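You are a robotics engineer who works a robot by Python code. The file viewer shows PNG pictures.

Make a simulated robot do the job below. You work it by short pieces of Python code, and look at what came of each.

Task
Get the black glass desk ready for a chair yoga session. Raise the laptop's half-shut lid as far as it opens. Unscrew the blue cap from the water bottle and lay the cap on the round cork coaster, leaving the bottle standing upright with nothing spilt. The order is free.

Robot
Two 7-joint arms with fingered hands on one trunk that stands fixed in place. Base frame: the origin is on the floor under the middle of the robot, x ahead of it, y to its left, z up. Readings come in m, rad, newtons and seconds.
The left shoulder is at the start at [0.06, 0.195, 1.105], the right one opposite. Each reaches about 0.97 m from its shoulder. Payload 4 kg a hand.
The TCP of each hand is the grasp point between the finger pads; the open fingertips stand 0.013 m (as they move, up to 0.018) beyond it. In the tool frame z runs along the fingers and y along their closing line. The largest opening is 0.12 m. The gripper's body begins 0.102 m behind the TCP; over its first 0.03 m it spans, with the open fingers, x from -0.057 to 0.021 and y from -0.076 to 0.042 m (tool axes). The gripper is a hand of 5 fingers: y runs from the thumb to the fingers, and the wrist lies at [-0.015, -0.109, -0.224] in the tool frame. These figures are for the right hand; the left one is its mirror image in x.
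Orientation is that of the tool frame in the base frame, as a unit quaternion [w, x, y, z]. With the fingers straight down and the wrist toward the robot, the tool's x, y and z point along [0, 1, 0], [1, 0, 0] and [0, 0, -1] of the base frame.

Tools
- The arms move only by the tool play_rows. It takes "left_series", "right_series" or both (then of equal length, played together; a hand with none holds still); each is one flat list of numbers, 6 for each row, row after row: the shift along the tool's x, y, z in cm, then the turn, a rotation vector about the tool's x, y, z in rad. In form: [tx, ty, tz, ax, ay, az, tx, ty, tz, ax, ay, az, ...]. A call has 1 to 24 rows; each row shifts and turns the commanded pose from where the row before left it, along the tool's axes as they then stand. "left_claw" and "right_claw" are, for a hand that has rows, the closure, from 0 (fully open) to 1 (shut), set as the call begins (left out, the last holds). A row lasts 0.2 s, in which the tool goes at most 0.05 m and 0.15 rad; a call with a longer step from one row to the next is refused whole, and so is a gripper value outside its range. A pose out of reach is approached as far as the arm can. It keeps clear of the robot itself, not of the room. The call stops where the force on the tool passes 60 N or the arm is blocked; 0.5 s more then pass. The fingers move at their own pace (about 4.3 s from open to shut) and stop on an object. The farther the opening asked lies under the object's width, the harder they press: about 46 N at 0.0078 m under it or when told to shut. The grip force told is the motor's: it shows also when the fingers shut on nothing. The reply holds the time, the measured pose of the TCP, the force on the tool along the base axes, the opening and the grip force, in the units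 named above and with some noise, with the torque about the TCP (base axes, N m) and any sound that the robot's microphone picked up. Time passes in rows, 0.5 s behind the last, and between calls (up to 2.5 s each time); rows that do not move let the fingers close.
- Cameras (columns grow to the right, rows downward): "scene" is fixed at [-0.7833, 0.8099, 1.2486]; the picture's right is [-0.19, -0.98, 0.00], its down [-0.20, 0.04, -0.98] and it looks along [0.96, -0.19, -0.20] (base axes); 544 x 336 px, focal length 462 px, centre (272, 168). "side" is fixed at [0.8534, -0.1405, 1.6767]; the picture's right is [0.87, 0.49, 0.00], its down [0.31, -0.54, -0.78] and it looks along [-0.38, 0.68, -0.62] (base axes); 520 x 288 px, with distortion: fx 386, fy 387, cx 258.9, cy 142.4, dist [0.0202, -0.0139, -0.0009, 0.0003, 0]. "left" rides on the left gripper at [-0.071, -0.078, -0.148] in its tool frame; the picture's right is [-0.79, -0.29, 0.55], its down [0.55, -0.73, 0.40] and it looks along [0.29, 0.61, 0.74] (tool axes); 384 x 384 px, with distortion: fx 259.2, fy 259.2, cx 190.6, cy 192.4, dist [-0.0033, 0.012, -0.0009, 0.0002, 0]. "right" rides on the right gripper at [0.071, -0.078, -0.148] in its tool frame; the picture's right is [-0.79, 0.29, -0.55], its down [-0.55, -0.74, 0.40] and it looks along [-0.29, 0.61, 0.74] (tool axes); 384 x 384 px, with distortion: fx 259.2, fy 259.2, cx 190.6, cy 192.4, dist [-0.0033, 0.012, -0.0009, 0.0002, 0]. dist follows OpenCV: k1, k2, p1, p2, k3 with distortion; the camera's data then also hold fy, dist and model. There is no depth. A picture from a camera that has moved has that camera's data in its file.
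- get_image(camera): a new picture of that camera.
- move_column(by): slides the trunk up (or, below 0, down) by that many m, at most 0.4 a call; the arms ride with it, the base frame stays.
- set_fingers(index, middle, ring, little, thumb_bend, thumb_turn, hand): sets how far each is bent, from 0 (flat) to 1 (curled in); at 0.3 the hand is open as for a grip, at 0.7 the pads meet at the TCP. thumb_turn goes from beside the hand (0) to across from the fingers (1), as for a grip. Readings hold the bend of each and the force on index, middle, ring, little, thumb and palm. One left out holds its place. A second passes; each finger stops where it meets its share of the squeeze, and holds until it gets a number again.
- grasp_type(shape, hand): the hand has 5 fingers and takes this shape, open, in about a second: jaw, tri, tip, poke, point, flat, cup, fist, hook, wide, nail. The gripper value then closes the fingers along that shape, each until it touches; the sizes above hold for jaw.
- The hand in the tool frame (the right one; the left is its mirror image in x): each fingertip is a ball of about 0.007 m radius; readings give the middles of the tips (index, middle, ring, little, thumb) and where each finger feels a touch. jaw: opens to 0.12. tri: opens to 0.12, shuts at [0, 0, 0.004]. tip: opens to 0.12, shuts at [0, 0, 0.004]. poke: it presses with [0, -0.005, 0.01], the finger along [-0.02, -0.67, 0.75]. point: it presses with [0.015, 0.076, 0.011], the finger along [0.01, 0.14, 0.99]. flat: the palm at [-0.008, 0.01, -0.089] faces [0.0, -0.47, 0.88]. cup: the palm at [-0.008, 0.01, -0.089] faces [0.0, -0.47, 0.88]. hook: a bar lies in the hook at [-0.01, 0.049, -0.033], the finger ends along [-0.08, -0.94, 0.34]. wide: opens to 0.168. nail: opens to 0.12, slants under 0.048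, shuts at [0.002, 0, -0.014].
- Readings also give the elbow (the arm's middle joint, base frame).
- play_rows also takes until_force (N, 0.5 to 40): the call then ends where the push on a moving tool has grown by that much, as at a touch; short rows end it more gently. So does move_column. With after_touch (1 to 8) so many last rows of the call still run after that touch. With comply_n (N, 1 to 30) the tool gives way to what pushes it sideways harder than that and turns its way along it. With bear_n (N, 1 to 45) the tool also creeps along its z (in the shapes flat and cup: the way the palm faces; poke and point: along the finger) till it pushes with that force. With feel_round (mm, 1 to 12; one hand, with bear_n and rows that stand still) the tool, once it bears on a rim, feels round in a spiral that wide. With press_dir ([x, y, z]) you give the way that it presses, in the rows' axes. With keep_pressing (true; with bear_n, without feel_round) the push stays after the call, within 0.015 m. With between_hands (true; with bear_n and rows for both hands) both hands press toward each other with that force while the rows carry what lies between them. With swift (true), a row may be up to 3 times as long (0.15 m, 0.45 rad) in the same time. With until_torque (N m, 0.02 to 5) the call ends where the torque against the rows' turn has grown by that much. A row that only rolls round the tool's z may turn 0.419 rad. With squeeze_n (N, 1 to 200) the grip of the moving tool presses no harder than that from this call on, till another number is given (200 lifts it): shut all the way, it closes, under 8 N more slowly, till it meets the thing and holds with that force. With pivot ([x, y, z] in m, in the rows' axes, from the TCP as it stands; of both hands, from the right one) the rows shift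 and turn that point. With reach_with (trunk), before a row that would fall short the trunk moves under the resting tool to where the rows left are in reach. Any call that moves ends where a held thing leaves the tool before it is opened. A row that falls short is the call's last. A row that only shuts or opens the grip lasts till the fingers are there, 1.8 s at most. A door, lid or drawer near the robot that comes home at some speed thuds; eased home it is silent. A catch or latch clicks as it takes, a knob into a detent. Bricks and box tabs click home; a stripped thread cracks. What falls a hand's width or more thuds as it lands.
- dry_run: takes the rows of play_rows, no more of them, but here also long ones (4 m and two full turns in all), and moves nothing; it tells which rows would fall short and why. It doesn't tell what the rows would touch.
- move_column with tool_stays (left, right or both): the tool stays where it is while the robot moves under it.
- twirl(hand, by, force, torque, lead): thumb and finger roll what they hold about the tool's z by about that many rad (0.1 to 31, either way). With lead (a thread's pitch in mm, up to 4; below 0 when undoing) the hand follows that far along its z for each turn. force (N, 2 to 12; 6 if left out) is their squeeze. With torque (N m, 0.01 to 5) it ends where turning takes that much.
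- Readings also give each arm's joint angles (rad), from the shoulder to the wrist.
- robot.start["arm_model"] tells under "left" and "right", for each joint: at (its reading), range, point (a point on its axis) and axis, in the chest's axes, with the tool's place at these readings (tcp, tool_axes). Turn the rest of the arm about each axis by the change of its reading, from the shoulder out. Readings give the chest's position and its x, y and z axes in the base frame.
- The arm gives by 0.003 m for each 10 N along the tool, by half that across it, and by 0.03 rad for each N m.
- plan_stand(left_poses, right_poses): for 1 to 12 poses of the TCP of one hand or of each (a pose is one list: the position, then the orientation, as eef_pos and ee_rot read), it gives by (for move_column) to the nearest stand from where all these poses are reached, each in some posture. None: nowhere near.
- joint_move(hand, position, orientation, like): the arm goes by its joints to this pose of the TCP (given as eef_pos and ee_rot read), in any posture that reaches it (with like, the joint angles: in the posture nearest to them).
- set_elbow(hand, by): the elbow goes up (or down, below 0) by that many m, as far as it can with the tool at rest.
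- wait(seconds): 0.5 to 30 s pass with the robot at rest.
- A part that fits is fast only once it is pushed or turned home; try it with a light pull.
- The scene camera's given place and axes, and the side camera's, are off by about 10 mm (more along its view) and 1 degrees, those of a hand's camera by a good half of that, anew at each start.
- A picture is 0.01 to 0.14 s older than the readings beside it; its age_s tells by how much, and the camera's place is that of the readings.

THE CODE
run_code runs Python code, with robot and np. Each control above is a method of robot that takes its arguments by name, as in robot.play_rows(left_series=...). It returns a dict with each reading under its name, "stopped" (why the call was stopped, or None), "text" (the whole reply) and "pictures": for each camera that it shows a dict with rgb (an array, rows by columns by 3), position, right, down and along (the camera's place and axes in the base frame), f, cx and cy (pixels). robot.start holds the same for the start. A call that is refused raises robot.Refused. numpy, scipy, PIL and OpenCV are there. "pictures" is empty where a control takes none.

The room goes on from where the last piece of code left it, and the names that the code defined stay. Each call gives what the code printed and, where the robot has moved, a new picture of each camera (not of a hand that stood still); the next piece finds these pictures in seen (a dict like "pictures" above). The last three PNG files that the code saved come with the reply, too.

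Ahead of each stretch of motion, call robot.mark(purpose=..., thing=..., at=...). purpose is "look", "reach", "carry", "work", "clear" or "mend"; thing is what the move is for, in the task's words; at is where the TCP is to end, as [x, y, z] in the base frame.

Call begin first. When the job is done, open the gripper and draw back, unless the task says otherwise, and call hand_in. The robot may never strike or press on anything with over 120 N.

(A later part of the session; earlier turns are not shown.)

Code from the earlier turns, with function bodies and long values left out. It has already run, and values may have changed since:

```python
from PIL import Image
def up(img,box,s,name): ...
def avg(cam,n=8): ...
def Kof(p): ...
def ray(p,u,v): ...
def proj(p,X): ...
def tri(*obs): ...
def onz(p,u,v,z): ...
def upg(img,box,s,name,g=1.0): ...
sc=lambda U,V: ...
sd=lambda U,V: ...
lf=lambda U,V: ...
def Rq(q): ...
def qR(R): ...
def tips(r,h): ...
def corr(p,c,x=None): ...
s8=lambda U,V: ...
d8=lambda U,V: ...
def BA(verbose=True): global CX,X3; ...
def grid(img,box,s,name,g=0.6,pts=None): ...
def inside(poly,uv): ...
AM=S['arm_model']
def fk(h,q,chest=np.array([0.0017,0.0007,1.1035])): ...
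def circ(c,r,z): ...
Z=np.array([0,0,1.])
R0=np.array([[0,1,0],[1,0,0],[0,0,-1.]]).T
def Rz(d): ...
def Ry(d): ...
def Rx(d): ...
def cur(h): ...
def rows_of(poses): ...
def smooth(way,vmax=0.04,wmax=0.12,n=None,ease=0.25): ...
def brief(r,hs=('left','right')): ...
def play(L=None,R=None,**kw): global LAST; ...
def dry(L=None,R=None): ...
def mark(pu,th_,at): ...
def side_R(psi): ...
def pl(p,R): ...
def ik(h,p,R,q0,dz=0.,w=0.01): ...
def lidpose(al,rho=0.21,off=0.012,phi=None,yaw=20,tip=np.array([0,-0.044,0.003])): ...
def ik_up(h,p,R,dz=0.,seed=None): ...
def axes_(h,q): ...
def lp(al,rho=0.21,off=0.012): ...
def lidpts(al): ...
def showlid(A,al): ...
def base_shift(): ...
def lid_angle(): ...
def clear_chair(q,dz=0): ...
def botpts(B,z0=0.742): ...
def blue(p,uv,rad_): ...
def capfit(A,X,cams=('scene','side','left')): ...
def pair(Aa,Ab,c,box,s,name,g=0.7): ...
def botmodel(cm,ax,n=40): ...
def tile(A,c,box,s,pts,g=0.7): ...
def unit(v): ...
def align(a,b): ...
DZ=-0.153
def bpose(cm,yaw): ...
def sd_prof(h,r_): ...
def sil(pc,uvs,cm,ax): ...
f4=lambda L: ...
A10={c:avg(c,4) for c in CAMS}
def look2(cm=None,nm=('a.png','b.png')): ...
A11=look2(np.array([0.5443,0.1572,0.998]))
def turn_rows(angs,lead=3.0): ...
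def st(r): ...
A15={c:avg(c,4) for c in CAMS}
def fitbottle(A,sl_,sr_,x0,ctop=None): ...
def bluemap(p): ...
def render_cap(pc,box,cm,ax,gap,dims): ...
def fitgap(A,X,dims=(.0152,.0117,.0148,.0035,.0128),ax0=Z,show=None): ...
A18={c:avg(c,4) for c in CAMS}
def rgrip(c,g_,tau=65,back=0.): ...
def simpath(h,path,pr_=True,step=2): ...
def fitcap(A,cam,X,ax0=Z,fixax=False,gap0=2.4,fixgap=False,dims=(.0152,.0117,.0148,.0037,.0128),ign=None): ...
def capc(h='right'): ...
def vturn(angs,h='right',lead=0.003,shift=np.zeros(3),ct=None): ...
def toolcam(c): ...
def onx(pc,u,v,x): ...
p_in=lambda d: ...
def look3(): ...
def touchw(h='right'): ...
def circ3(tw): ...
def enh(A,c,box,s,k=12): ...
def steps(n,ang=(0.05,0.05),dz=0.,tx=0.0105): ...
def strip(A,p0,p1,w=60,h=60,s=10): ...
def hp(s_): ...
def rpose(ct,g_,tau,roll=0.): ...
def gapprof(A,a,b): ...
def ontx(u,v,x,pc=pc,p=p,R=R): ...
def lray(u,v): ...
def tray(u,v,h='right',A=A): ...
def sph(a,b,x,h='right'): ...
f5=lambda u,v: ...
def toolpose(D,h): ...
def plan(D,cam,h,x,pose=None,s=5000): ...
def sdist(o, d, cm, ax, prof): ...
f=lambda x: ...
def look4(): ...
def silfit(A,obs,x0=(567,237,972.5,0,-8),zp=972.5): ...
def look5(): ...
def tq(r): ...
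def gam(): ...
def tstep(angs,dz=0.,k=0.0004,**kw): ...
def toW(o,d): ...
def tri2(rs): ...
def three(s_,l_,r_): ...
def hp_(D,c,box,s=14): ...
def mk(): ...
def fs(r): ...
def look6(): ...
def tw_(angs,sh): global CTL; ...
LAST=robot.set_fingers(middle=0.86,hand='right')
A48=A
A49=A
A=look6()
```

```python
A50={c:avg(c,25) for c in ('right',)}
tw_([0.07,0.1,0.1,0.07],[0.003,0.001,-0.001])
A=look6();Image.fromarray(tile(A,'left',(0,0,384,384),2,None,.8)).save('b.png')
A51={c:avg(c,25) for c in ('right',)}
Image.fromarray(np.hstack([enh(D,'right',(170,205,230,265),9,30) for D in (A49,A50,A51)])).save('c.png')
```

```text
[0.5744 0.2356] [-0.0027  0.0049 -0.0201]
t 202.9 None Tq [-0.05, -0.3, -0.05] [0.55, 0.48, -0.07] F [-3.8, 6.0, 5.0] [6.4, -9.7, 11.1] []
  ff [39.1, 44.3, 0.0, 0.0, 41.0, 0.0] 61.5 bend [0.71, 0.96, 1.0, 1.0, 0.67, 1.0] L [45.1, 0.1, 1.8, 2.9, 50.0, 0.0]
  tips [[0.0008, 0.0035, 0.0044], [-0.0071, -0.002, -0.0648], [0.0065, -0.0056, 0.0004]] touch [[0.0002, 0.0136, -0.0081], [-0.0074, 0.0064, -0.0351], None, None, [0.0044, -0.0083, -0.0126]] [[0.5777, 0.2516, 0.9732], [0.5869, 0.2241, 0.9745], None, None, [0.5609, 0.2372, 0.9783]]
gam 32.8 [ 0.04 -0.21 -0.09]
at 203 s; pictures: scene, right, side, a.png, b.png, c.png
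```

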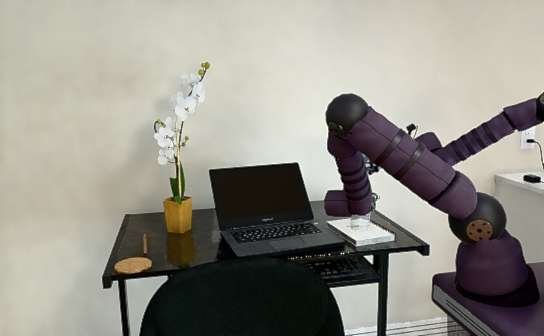

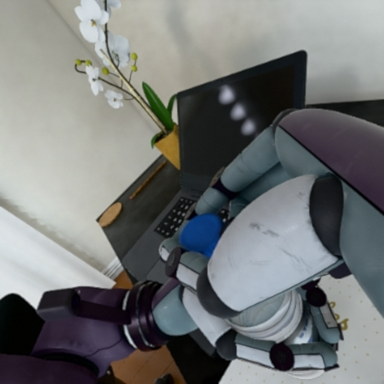

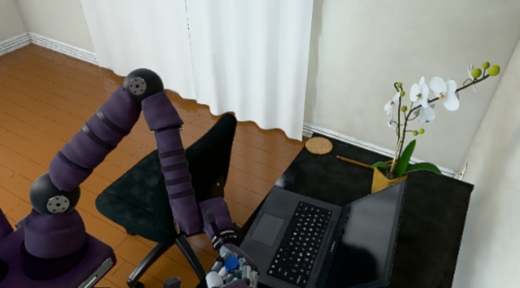

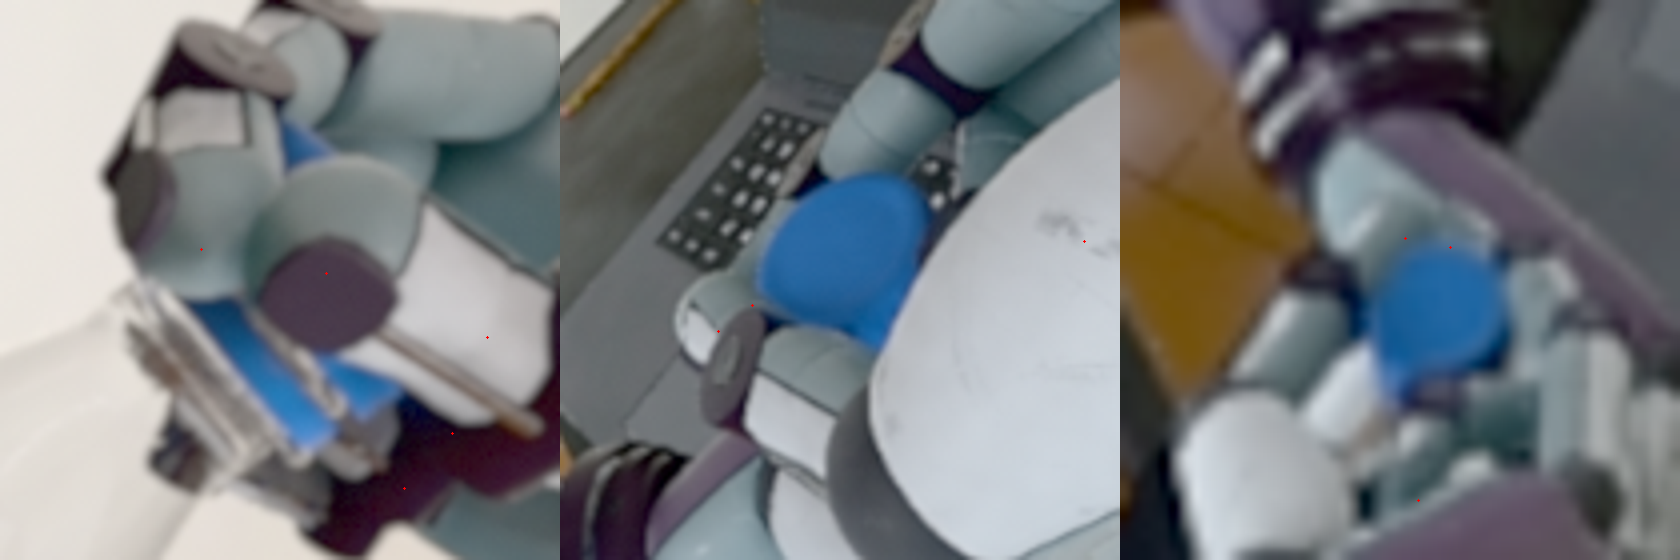

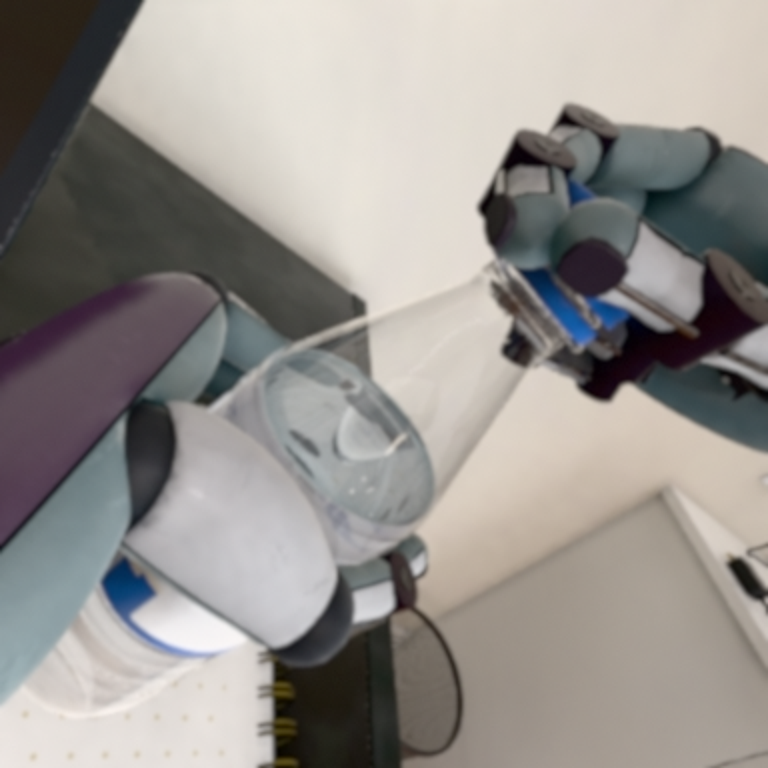

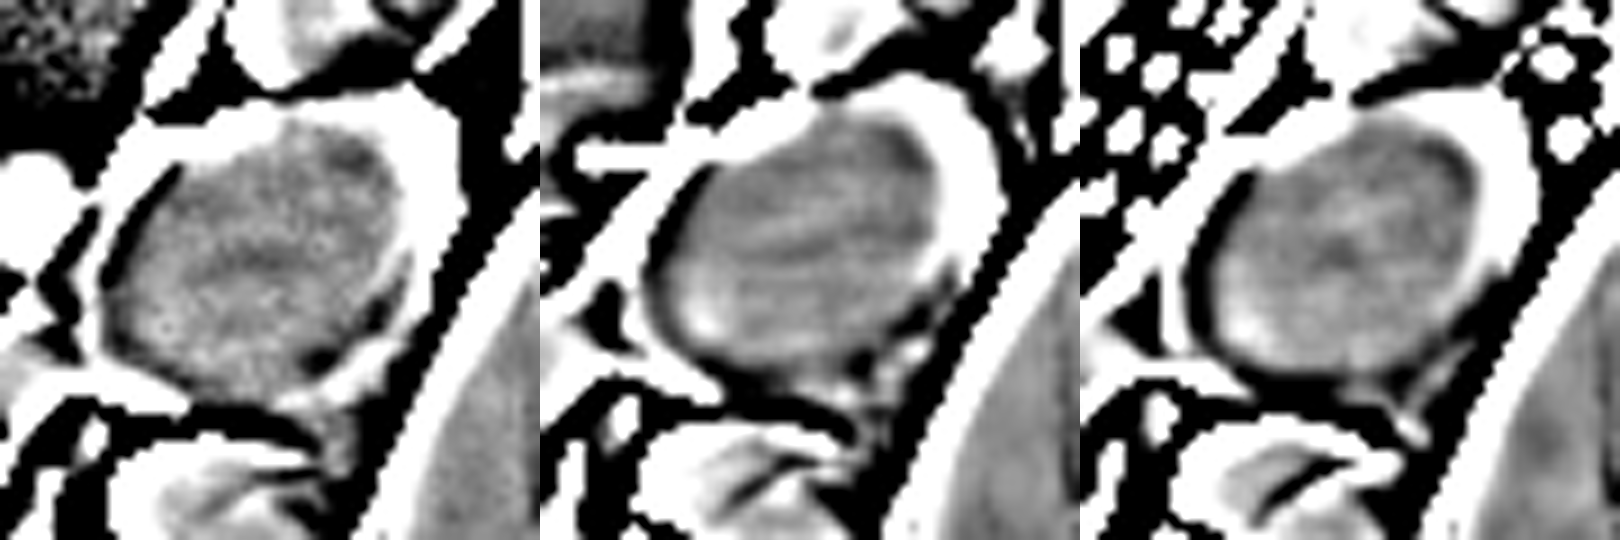

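```python
p,R=cur('right');c=circ3(touchw());CTL=R.T@(np.r_[c,0.975]-p)
pa=vturn([0.07,0.1,0.1,0.07],ct=CTL,lead=0.003,shift=np.array([-0.004,0.0085,0.002]));d=dry(R=pa);print(d)
if d.startswith('every'):
    r=play(R=pa);fs(r);print('gam',gam(),tq(r),r['right_joint angles'],circ3(touchw()))
A=look6()
# reach of the top grip
cg=np.array([0.572,0.2455,0.976])
for g0 in (-60,0,60,120):
    q=ik_up('right',*rpose([0,0,0.003],g0,0),DZ) if False else None
print(AM['right']['range'])
for D in (A10,A11,A15,A18):
    pp,Rr=toolpose(D,'right');M=Rr@R0.T;print(pp.round(3),np.degrees(np.arctan2(M[1,0],M[0,0])).round(),Rr[:,2].round(2))
```

```text
every row is in reach
right fingertips at the last pose, as now bent (base frame): [[0.556, 0.257, 0.97], [0.606, 0.21, 0.984], [0.617, 0.196, 0.973], [0.625, 0.189, 0.961], [0.552, 0.247, 0.976]]
t 204.3 None Tq [-0.12, -0.41, -0.05] [0.1, 0.37, -0.02] F [-0.1, 0.1, 3.5] [2.2, -2.4, 13.0] []
  ff [44.5, 53.4, 0.0, 0.0, 37.7, 0.1] 67.6 bend [0.7, 0.95, 1.0, 1.0, 0.67, 1.0] L [44.4, 0.0, 2.4, 4.6, 53.1, 0.0]
  tips [[0.0007, 0.0073, 0.0052], [-0.0082, -0.0002, -0.0645], [0.0056, -0.0044, -0.0009]] touch [[0.0009, 0.0136, -0.0065], [-0.008, 0.0083, -0.034], None, None, [0.0025, -0.0073, -0.0106]] [[0.5689, 0.2581, 0.9757], [0.5886, 0.2363, 0.9761], None, None, [0.5588, 0.2394, 0.9782]]
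gam 52.5 [-0.09 -0.35 -0.05] [-0.19, 1.03, 0.243, 1.274, -2.211, -1.052, 2.487] [0.5741 0.2433]
[[-2.25147, 2.25147], [-1.46608, 2.05949], [-2.56563, 2.56563], [0.03491, 2.56563], [-2.86234, 2.86234], [-2.00713, 2.00713], [-3.00197, 3.00197]]
[0.542 0.16  1.042] -55.0 [ 0.  0. -1.]
[0.543 0.161 1.006] -55.0 [-0. -0. -1.]
[0.551 0.151 1.028] -3.0 [-0.  0. -1.]
[0.541 0.147 1.033] -3.0 [ 0.  0. -1.]
at 204 s; pictures: scene, right, left, side, a.png
```

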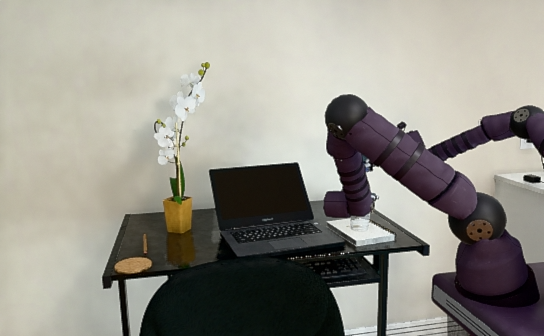

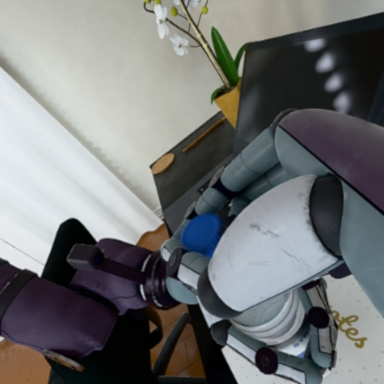

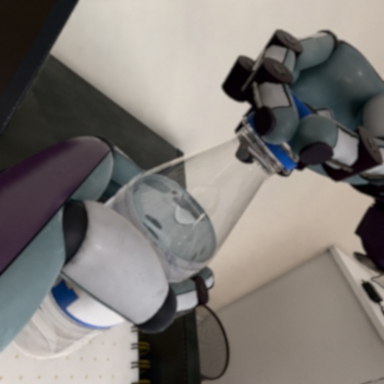

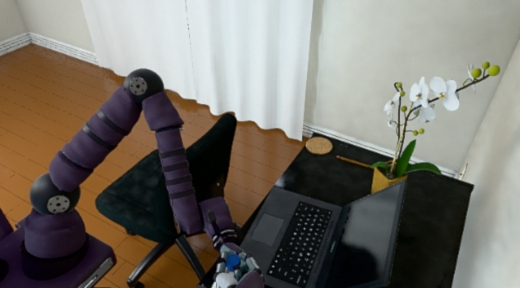

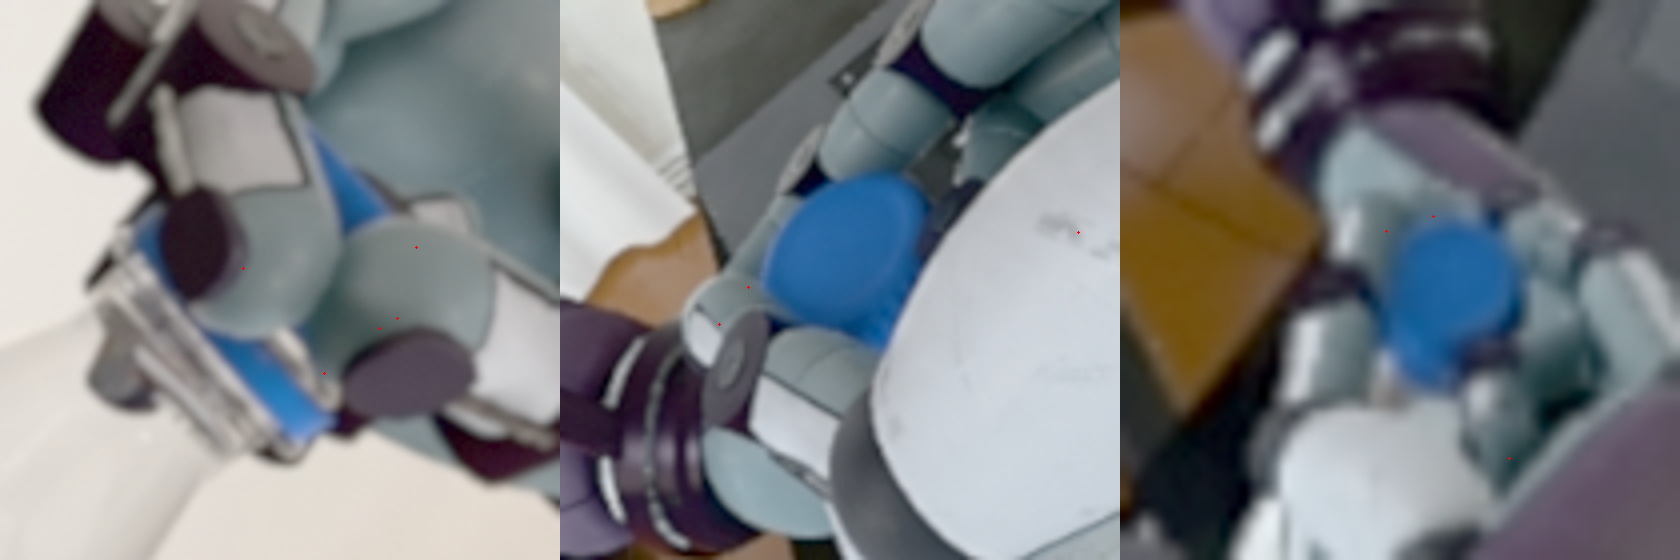

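```python
mark('clear','blue cap',cur('right')[0])
LAST=robot.set_fingers(index=0.58,thumb_bend=0.56,middle=1.0,hand='right');fs(LAST)
cg=np.array([0.573,0.2445,0.976])
p,R=cur('right')
for g0 in (-50,-20):
    way=[(p,R),rpose([-0.012,0.003,0.002],45,64),rpose([-0.012,0,0.022],(g0+45)/2,32),rpose([0,0,0.028],g0,0)]
    pa=smooth(way,vmax=0.02,wmax=0.145,ease=0.15);print(g0,len(pa))
    simpath('right',pa+[rpose([0,0,0.003],g,0) for g in np.arange(g0,200,8)],True,4)
    print(dry(R=pa))
A=look6()
```

```text
t 205.7 None Tq [0.0, -0.02, -0.03] [0.01, 0.28, 0.09] F [0.7, 0.6, 0.79] [-1.02, -2.87, 12.69] []
  ff [0.1, 0.3, 0.0, 0.0, 0.0, 0.0] 0.9 bend [0.57, 1.0, 1.0, 1.0, 0.57, 1.0] L [41.9, 0.0, 3.5, 4.9, 57.1, 0.0]
  tips [[-0.0024, 0.0257, 0.0045], [-0.0198, -0.0232, -0.0704], [0.0034, -0.0202, 0.0018]] touch [None, [-0.0061, 0.0097, -0.031], None, None, None] [None, [0.588, 0.2398, 0.9754], None, None, None]
-50 19
0 [0.557 0.251 0.971] [-0.19  1.04  0.24  1.26 -2.21 -1.06  2.5 ] 0.0 [ 0.38 -0.18  1.11]
4 [0.57  0.244 0.992] [-0.26  0.78  0.18  1.51 -2.24 -0.69  2.55] 0.0 [ 0.32 -0.2   1.19]
8 [0.573 0.243 1.   ] [-0.93  0.59 -0.49  1.72 -2.28 -0.33  2.98] 0.0 [ 0.21 -0.13  1.27]
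12 [0.573 0.243 1.003] [-1.69  1.29 -1.56  1.88 -1.57 -0.68  2.98] 0.0626 [0.06 0.09 1.16]
16 [0.573 0.244 1.004] [-1.62  1.66 -1.9   1.88 -1.57 -1.09  2.98] 0.187 [0.08 0.14 1.06]
20 [0.573 0.244 0.979] [-1.49  1.86 -2.15  1.77 -1.57 -1.41  2.98] 0.1758 [0.12 0.15 0.99]
24 [0.573 0.244 0.979] [-1.46  1.79 -2.1   1.57 -1.57 -1.39  2.98] 0.0574 [0.13 0.15 1.01]
28 [0.573 0.244 0.979] [-1.4   1.71 -2.03  1.46 -1.44 -1.41  2.66] 0.0 [0.15 0.14 1.04]
32 [0.573 0.244 0.979] [-1.32  1.62 -1.91  1.42 -1.25 -1.55  2.09] 0.0 [0.18 0.12 1.06]
36 [0.573 0.244 0.979] [-1.15  1.54 -1.82  1.18 -1.2  -1.77  1.67] 0.0 [0.24 0.08 1.08]
40 [0.573 0.244 0.979] [-0.8   1.46 -1.68  0.52 -1.22 -1.93  1.5 ] 0.0 [0.33 0.   1.07]
44 [0.573 0.244 0.979] [-0.72  1.35 -1.05  0.39 -1.87 -1.99  1.07] 0.0391 [ 0.34 -0.02  1.08]
48 [0.573 0.244 0.979] [-0.72  1.23 -0.51  0.49 -2.59 -1.99  0.58] 0.0767 [ 0.33 -0.02  1.11]
50 [0.573 0.244 0.979] [-0.78  1.19 -0.53  0.56 -2.74 -1.99  0.27] 0.09 [ 0.31 -0.02  1.12]
right hand would fall short: row 11, 12, 13, 14, 15, 16, 17 (row 11: joint 7 at its end (1 is at the shoulder); short by 0.001 m and 0.14 rad; another posture of the arm reaches the last pose; with reach_with the robot looks for a place from which the rows are in reach)
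right fingertips at the last pose, as now bent (base frame): [[0.586, 0.222, 0.998], [0.542, 0.249, 1.073], [0.55, 0.233, 1.081], [0.538, 0.225, 1.087], [0.561, 0.261, 1.001]]
-20 16
0 [0.557 0.251 0.971] [-0.19  1.04  0.24  1.26 -2.21 -1.06  2.5 ] 0.0 [ 0.38 -0.18  1.11]
4 [0.571 0.244 0.993] [-0.28  0.77  0.17  1.51 -2.25 -0.68  2.56] 0.0 [ 0.32 -0.2   1.19]
8 [0.573 0.243 1.001] [-0.99  0.63 -0.58  1.65 -2.36 -0.42  2.98] 0.0 [ 0.2  -0.11  1.26]
12 [0.573 0.244 1.004] [-1.54  1.62 -1.93  1.66 -1.57 -1.22  2.98] 0.0492 [0.11 0.14 1.07]
16 [0.573 0.244 0.979] [-1.48  1.81 -2.1   1.64 -1.57 -1.38  2.98] 0.094 [0.12 0.15 1.01]
20 [0.573 0.244 0.979] [-1.4   1.73 -2.07  1.43 -1.52 -1.41  2.86] 0.0 [0.15 0.14 1.03]
24 [0.573 0.244 0.979] [-1.35  1.65 -1.95  1.45 -1.3  -1.49  2.25] 0.0 [0.17 0.13 1.05]
28 [0.573 0.244 0.979] [-1.21  1.56 -1.85  1.28 -1.21 -1.7   1.79] 0.0 [0.22 0.1  1.07]
32 [0.573 0.244 0.979] [-0.96  1.49 -1.75  0.84 -1.2  -1.91  1.49] 0.0 [0.29 0.04 1.08]
36 [0.573 0.244 0.979] [-0.74  1.39 -1.31  0.39 -1.58 -1.98  1.22] 0.0265 [ 0.34 -0.02  1.07]
40 [0.573 0.244 0.979] [-0.71  1.26 -0.59  0.45 -2.43 -1.99  0.74] 0.0659 [ 0.34 -0.03  1.1 ]
43 [0.573 0.244 0.979] [-0.77  1.19 -0.51  0.55 -2.73 -1.99  0.31] 0.0887 [ 0.32 -0.02  1.12]
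right hand would fall short: row 11, 12, 13, 14 (row 11: joint 7 at its end (1 is at the shoulder); short by 0.0 m and 0.105 rad; another posture of the arm reaches the last pose; with reach_with the robot looks for a place from which the rows are in reach)
right fingertips at the last pose, as now bent (base frame): [[0.595, 0.232, 0.998], [0.543, 0.233, 1.073], [0.558, 0.223, 1.081], [0.552, 0.211, 1.087], [0.554, 0.253, 1.001]]
at 206 s; pictures: scene, right, side, a.png
```

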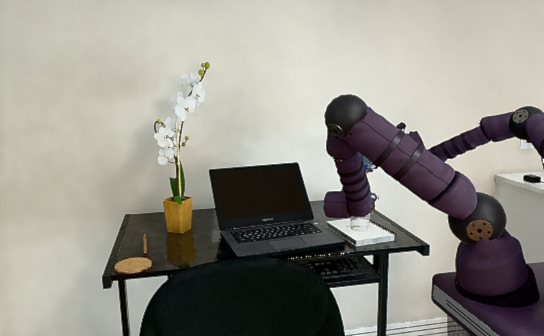

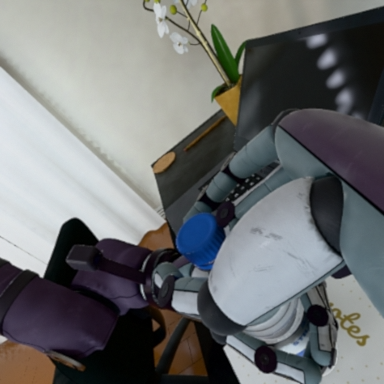

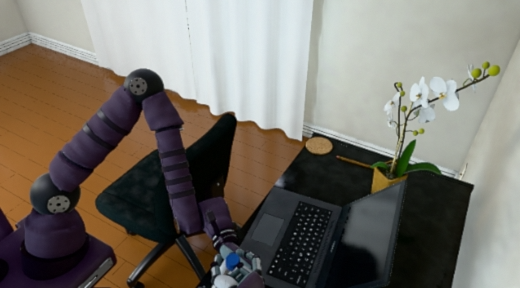

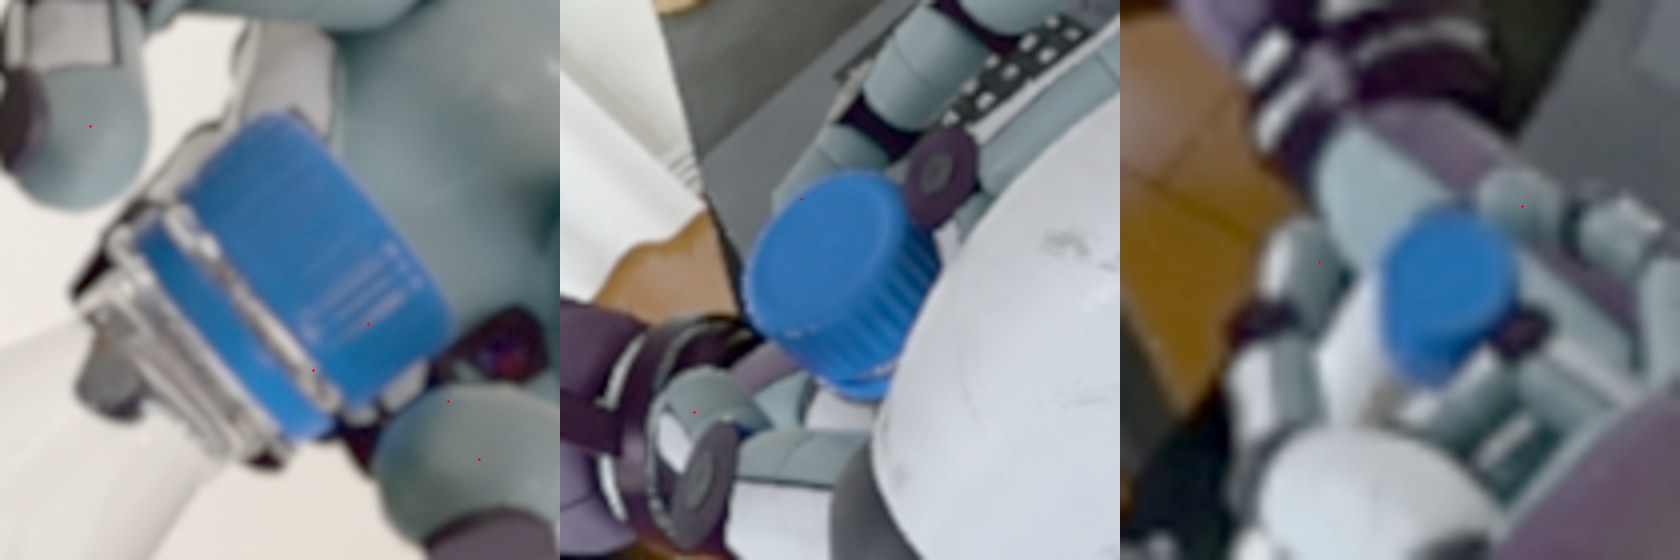

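```python
p,R=cur('right')
for g0 in (-70,):
    way=[(p,R),rpose([-0.012,0.003,0.004],30,72),rpose([-0.014,0.002,0.014],-15,66),rpose([-0.01,0,0.026],-45,35),rpose([0,0,0.028],g0,0)]
    pa=smooth(way,vmax=0.02,wmax=0.145,ease=0.12);print(g0,len(pa))
    simpath('right',pa+[rpose([0,0,0.003],g,0) for g in np.arange(g0,200,10)],True,3)
    print(dry(R=pa[:25]))
q=np.array([-0.7,0.6,0,1.9,0,0.8,0.5])
for g in np.arange(0,-200,-20):
    q,e,pt=ik('right',*rpose([0,0,0.003],g,0),q,DZ);print(g,q.round(2),round(e,4),pt[3].round(2))
```

```text
-70 23
0 [0.557 0.251 0.971] [-0.19  1.04  0.24  1.26 -2.21 -1.06  2.5 ] 0.0 [ 0.38 -0.18  1.11]
3 [0.567 0.245 0.984] [-0.12  0.89  0.33  1.55 -2.03 -0.76  2.38] 0.0 [ 0.35 -0.22  1.15]
6 [0.57  0.241 0.991] [-0.27  0.63  0.31  1.93 -1.   -0.43  1.67] 0.0 [ 0.29 -0.22  1.22]
9 [0.569 0.238 0.994] [-0.99  0.57 -0.28  1.96  0.11 -0.41  1.13] 0.0 [ 0.19 -0.12  1.27]
12 [0.569 0.238 0.998] [-1.72  1.03 -1.13  1.78  0.59  0.09  1.29] 0.0 [0.05 0.04 1.21]
15 [0.568 0.24  1.003] [-1.71  1.31 -1.32  1.45  0.4   0.74  1.62] 0.0 [0.05 0.1  1.15]
18 [0.57  0.242 1.004] [-1.42  1.38 -1.23  0.86  0.25  1.43  1.76] 0.0 [0.15 0.1  1.12]
21 [0.573 0.244 1.004] [-0.95  1.32  0.18  0.41 -0.95  1.99  2.06] 0.025 [0.26 0.06 1.1 ]
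24 [0.573 0.244 0.979] [-0.9   1.38  0.45  0.39 -1.23  1.99  1.93] 0.0086 [0.27 0.06 1.08]
27 [0.573 0.244 0.979] [-0.73  1.05  0.52  1.06 -1.24  1.62  1.79] 0.0 [ 0.29 -0.03  1.17]
30 [0.573 0.244 0.979] [-0.56  0.89  0.62  1.36 -1.3   1.27  1.46] 0.0 [ 0.3 -0.1  1.2]
33 [0.573 0.244 0.979] [-0.37  0.85  0.77  1.46 -1.26  1.    0.98] 0.0 [ 0.31 -0.15  1.19]
36 [0.573 0.244 0.979] [-0.21  0.96  1.02  1.38 -1.1   0.97  0.31] 0.0 [ 0.35 -0.17  1.16]
39 [0.573 0.244 0.979] [-0.2   1.15  1.26  1.1  -0.95  1.23 -0.38] 0.0 [ 0.37 -0.15  1.11]
42 [0.573 0.244 0.979] [-0.52  1.43  1.9   0.39 -1.43  1.82 -1.04] 0.0009 [ 0.35 -0.03  1.08]
45 [0.573 0.244 0.979] [-0.53  1.42  1.79  0.39 -1.27  1.99 -1.46] 0.0391 [ 0.34 -0.02  1.08]
48 [0.573 0.244 0.979] [-0.57  1.26  0.97  0.48 -0.58  1.99 -1.99] 0.0747 [ 0.33 -0.03  1.1 ]
49 [0.573 0.244 0.979] [-0.62  1.22  0.76  0.53 -0.46  1.99 -2.19] 0.0841 [ 0.32 -0.02  1.11]
right hand would fall short: row 20, 21 (row 20: joint 6 at its end (1 is at the shoulder); short by 0.001 m and 0.052 rad; the last pose is in reach with the trunk moved by 0.15 m; with reach_with the robot looks for a place from which the rows are in reach)
right fingertips at the last pose, as now bent (base frame): [[0.578, 0.218, 0.998], [0.545, 0.259, 1.073], [0.547, 0.241, 1.081], [0.534, 0.237, 1.087], [0.568, 0.264, 1.001]]
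0 [-1.18  0.9  -0.4   1.25 -0.5   0.94  1.11] 0.0 [ 0.19 -0.01  1.22]
-20 [-1.2   1.03 -0.45  1.07 -0.47  1.2   1.38] 0.0 [0.19 0.03 1.19]
-40 [-1.14  1.2  -0.43  0.75 -0.45  1.53  1.6 ] 0.0 [0.22 0.06 1.14]
-60 [-0.9   1.38  0.45  0.39 -1.23  1.99  1.93] 0.0086 [0.27 0.06 1.08]
-80 [-0.97  1.33 -0.01  0.45 -0.71  1.99  2.22] 0.0375 [0.26 0.06 1.1 ]
-100 [-0.99  1.27 -0.15  0.54 -0.44  1.99  2.55] 0.0654 [0.26 0.05 1.11]
-120 [-0.94  1.21 -0.05  0.6  -0.33  1.99  2.95] 0.0868 [0.26 0.03 1.13]
-140 [-1.08  1.28 -0.79  0.58  0.41  1.99  2.98] 0.1081 [0.25 0.05 1.12]
-160 [-1.19  1.35 -1.31  0.75  0.96  1.99  2.98] 0.1404 [0.22 0.07 1.12]
-180 [-1.25  1.4  -1.54  0.98  1.25  1.99  2.98] 0.1809 [0.21 0.08 1.11]
at 206 s; pictures: scene, side
```

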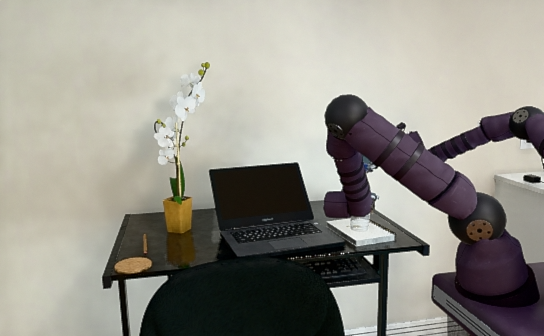

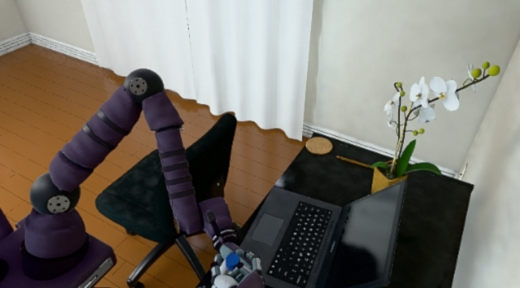

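```python
p,R=cur('right');G2=-38
way=[(p,R),rpose([-0.004,0.002,-0.003],32,72),rpose([-0.003,0.001,0.004],-8,64),rpose([-0.002,0,0.008],-22,32),rpose([0,0,0.010],G2,0)]
pa=smooth(way,vmax=0.012,wmax=0.14,ease=0.12);print(len(pa));simpath('right',pa,True,4)
d=dry(R=pa);print(d)
if d.startswith('every'):
    mark('reach','blue cap',pa[-1][0])
    pL_,RL_=cur('left')
    r=play(L=[(pL_,RL_)]*2,R=pa,right_claw=0.55,squeeze_n=28);fs(r);print(r['right_joint angles'],r['right_shape'],r['right_grip_width'])
A={c:avg(c,5) for c in ('left','right','side','scene')};A52=A
m0=botmodel(cg-0.003*Z,Z)
Image.fromarray(np.hstack([tile(A,'left',(224,60,384,220),5,m0,.55),tile(A,'right',(100,170,260,330),5,m0,.6)])).save('a.png')
Image.fromarray(np.hstack([tile(A,'left',(0,184,200,384),3,m0,.9),tile(A,'scene',(340,195,380,245),12,m0,1.2),tile(A,'side',(208,238,258,288),12,m0,.6)])).save('b.png')
```

```text
20
0 [0.557 0.251 0.971] [-0.19  1.04  0.24  1.26 -2.21 -1.06  2.5 ] 0.0 [ 0.38 -0.18  1.11]
4 [0.569 0.247 0.979] [-0.06  0.81  0.43  1.73 -1.78 -0.54  2.17] 0.0 [ 0.34 -0.24  1.17]
8 [0.571 0.243 0.98 ] [-0.8   0.58 -0.12  1.96 -0.19 -0.4   1.27] 0.0 [ 0.22 -0.14  1.26]
12 [0.572 0.242 0.983] [-1.57  0.9  -0.95  1.71  0.2   0.2   1.31] 0.0 [0.09 0.01 1.24]
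16 [0.573 0.243 0.985] [-1.44  1.14 -0.94  1.17  0.    1.03  1.43] 0.0 [0.13 0.06 1.18]
19 [0.573 0.244 0.986] [-1.23  1.31 -0.83  0.66 -0.08  1.52  1.43] 0.0 [0.2  0.08 1.12]
every row is in reach
right fingertips at the last pose, as now bent (base frame): [[0.591, 0.225, 0.98], [0.541, 0.242, 1.055], [0.552, 0.229, 1.063], [0.543, 0.218, 1.069], [0.558, 0.258, 0.983]]
t 210.2 None Tq [0.01, -0.02, 0.0] [0.14, 0.28, 0.07] F [0.0, 0.6, 0.8] [-0.7, 0.2, 9.2] []
  ff [0.0, 0.0, 0.0, 0.0, 0.0, 0.0] 0.0 bend [0.52, 0.93, 0.95, 0.96, 0.52, 1.0] L [28.9, 0.0, 4.3, 4.3, 39.8, 0.0]
  tips [[-0.0001, 0.0335, 0.0052], [-0.0071, -0.0081, -0.0558], [0.0001, -0.0355, 0.004]] touch None []
[-1.267, 1.381, -1.08, 0.642, 0.162, 1.529, 1.351] tip 0.0538
at 210 s; pictures: scene, right, side, a.png, b.png
```

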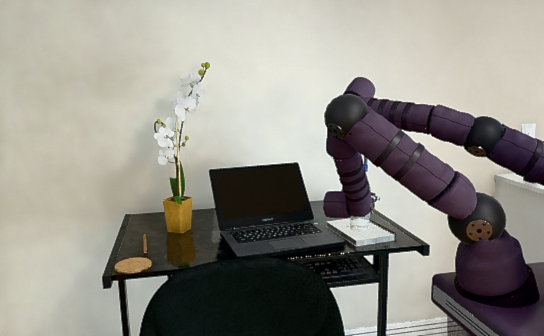

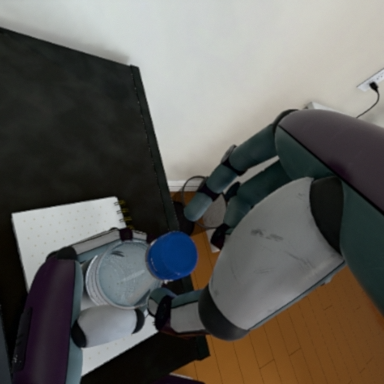

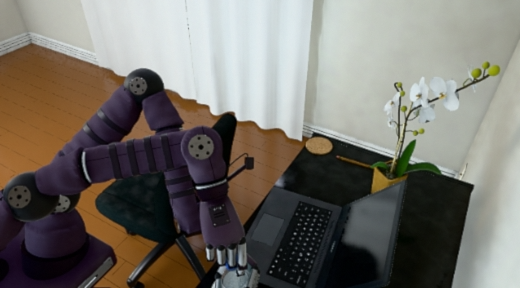

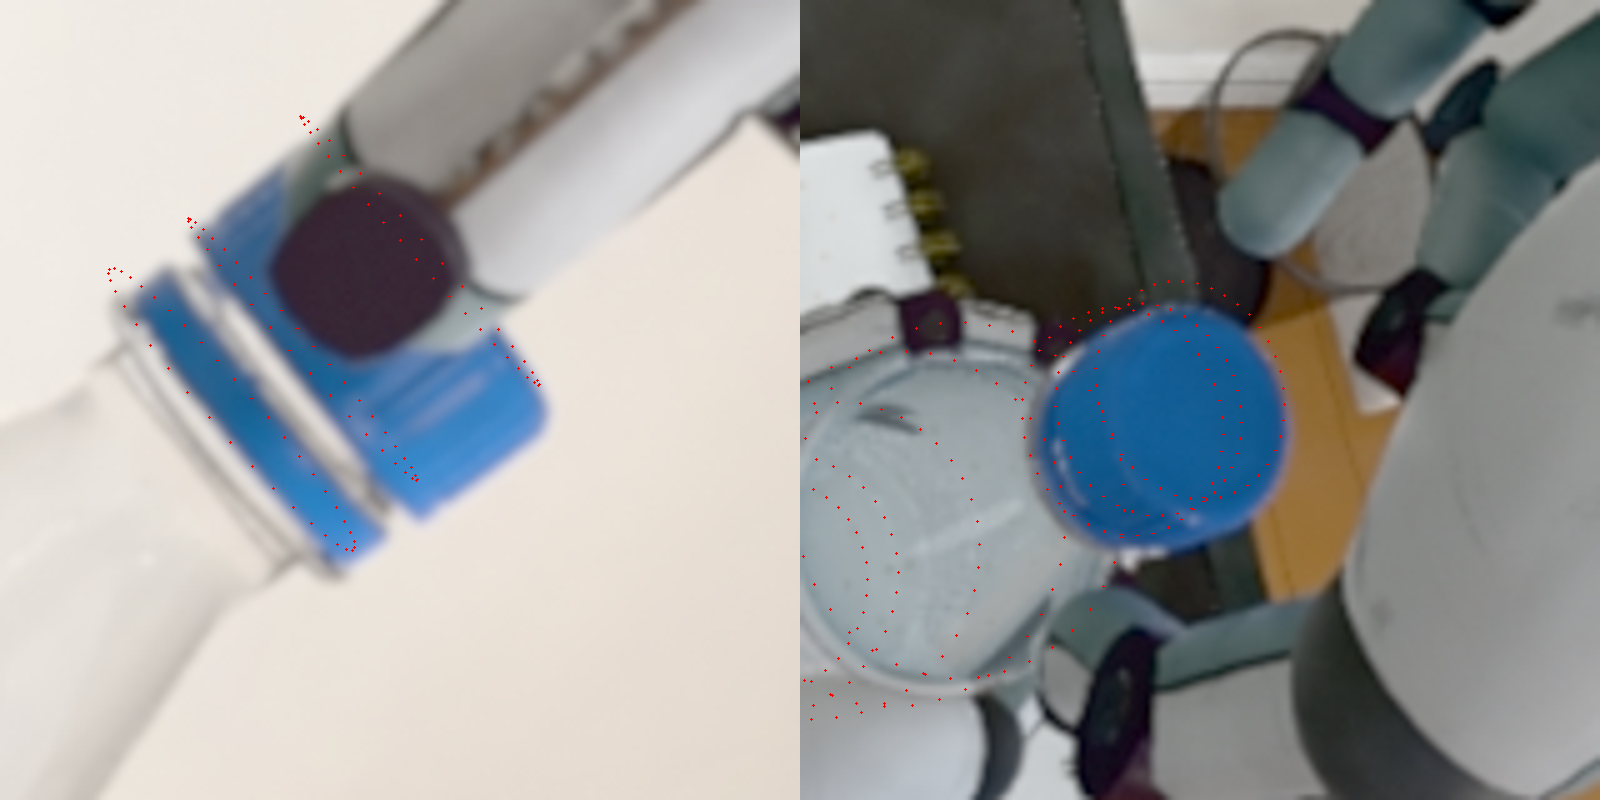

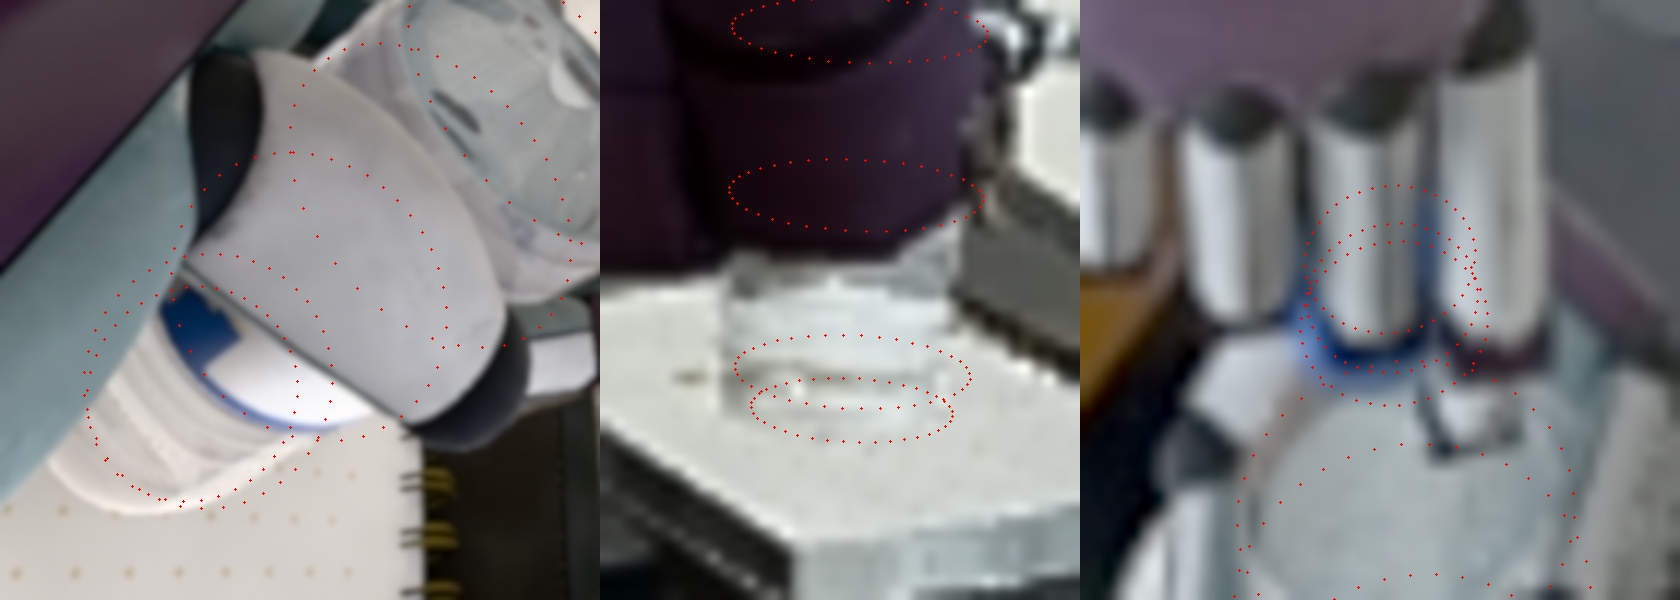

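```python
obs=[('left',224+u/5,60+v/5) for u,v in [(240,195),(485,477),(113,303),(343,577)]]+[('right',100+(u-800)/5,170+v/5) for u,v in [(1100,342),(1180,305),(1260,340),(1290,420),(1255,510),(1160,548)]]+[('left',u/3,184+v/3) for u,v in [(48,462),(90,503),(155,516),(235,488)]]+[('scene',340+(u-600)/12,195+v/12) for u,v in [(728,270),(720,370),(962,260),(948,350)]]
cm52,ax52=silfit(A,obs,(570,244,972.5,0,-6));p,R=cur('right');print(cm52,ax52,cm52-0.2093*ax52,R.T@(cm52+0.003*ax52-p))
gapprof(A,(224+113/5,60+303/5),(224+343/5,60+577/5))
print(capfit(A,cm52,('left','right')))
print(fitcap(A,'right',cm52,ax52,fixax=True,gap0=2.9,fixgap=True))
Image.fromarray(np.hstack([tile(A,'left',(224,60,384,220),5,tips(LAST,'right'),.55),tile(A,'right',(100,170,260,330),5,np.vstack([tips(LAST,'right'),botmodel(cm52,ax52)[:80]]),.6)])).save('a.png')
```

```text
[ 0.9  0.4 -0.7 -0.8 -1.5  0.1  0.7  0.5  0.3 -1.5  0.2  0.5 -0.2 -1.  -1.9 -1.2  0.  -0.2 -0.7]
[0.5703 0.2437 0.971 ] [ 0.0001 -0.0549  0.9985] [0.5702 0.2551 0.762 ] [-0.0028 -0.0013  0.0122]
170 [155 196 245 305] | 210 [153 198 244 306] | 250 [138 200 247 308] | 
(array([0.5683, 0.242 , 0.9698]), [0.0015, 0.0015])
{'gap': np.float64(2.9), 'mid': array([0.5687, 0.2476, 0.9806]), 'ax': array([ 0.0001, -0.0549,  0.9985]), 'err': 107.5}
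at 210 s; pictures: a.png
```

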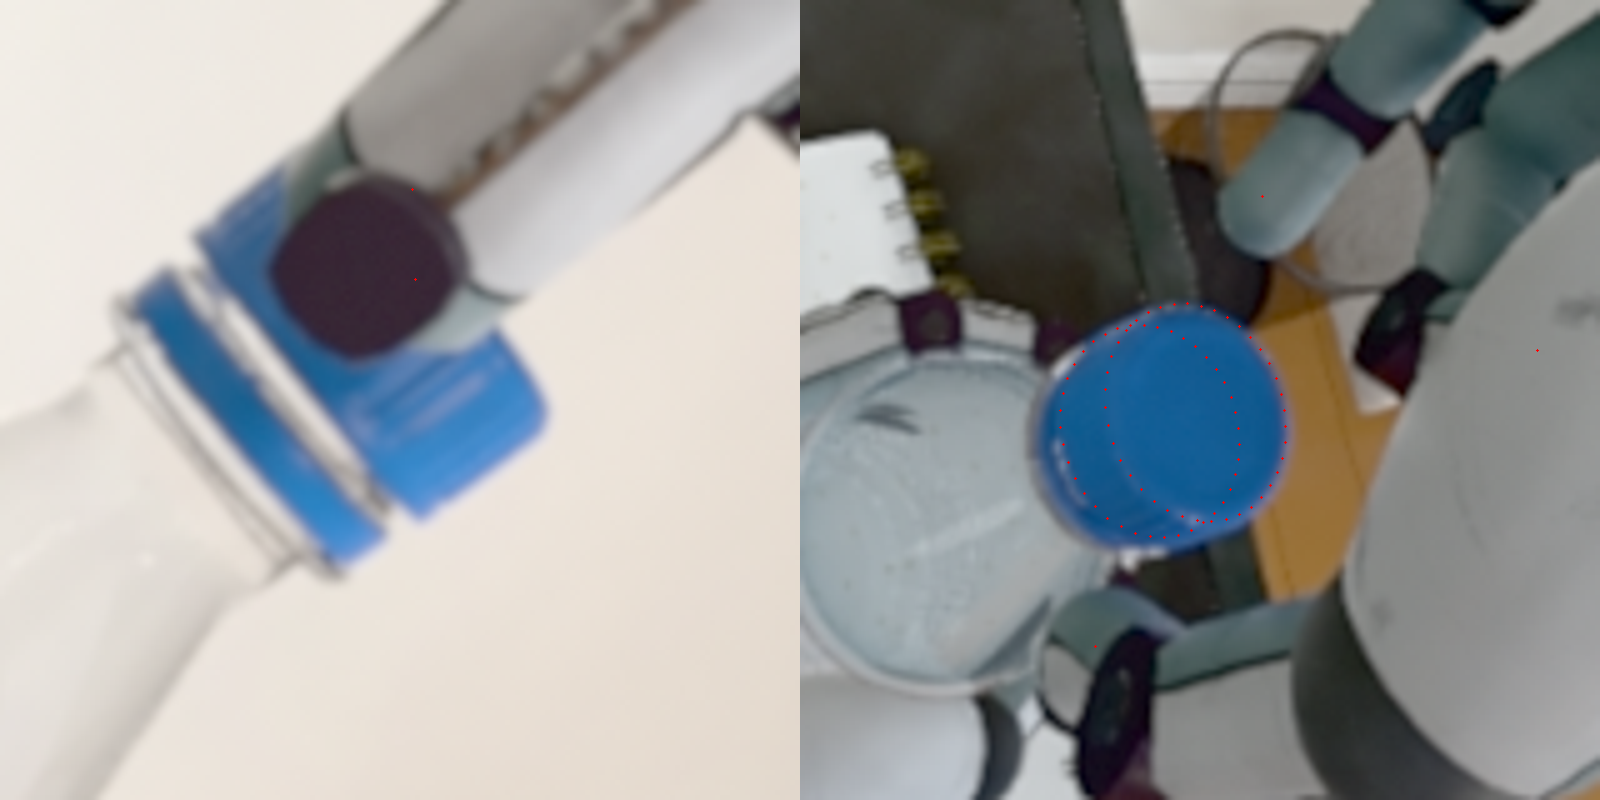

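```python
cg=np.array([0.5700,0.2433,0.9747]);axb=unit([0,-0.045,1])
def top(g,up=0.,zc=0.0045):
    Rr=align(Z,axb)@Rz(g)@R0;return cg+axb*(zc+up),Rr
tg=top(G2);mark('reach','blue cap',tg[0])
r=play(R=smooth([cur('right'),tg],n=3)+[tg]*4,right_claw=1.0,squeeze_n=12);fs(r);print(r['right_grip_width'])
def stroke(tot,lead=4.0):
    w=np.array([0.5,0.85]+[1]*5+[0.85,0.5]);angs=w/w.sum()*np.radians(tot)
    rows=turn_rows(angs,lead);d=robot.dry_run(right_series=rows)['text']
    if not d.startswith('every'): print(d);return None
    global LAST
    mark('work','blue cap',cur('right')[0]+Z*0.0015)
    LAST=robot.play_rows(right_series=rows);fs(LAST);print(LAST['right_eef_pos'],LAST['right_grip_width'],LAST['right_joint angles']);return LAST
ff=r['right_finger forces']
if ff[0]>5 and ff[4]>5 and np.linalg.norm(r['right_mean force'])<4 and r['right_grip_width']>0.024:
    try: stroke(138)
    except robot.Refused as e: print(e)
A=look6()
```

```text
t 212.1 None Tq [-0.05, -0.03, -0.03] [0.08, 0.18, -0.02] F [0.59, -0.4, 0.0] [0.23, 0.75, 10.62] []
  ff [5.3, 0.0, 0.0, 0.1, 4.5, 0.0] 6.3 bend [0.62, 0.96, 0.97, 0.98, 0.61, 1.0] L [28.7, 0.0, 3.1, 4.1, 38.7, 0.0]
  tips [[0.0004, 0.0193, 0.0047], [-0.0078, -0.0081, -0.061], [0.0003, -0.0208, 0.0039]] touch [[0.0012, 0.0137, 0.0051], None, None, None, [0.0008, -0.0162, 0.0048]] [[0.5807, 0.2337, 0.9723], None, None, None, [0.5569, 0.2518, 0.9735]]
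0.0246
at 212 s; pictures: scene, right, side, a.png
```

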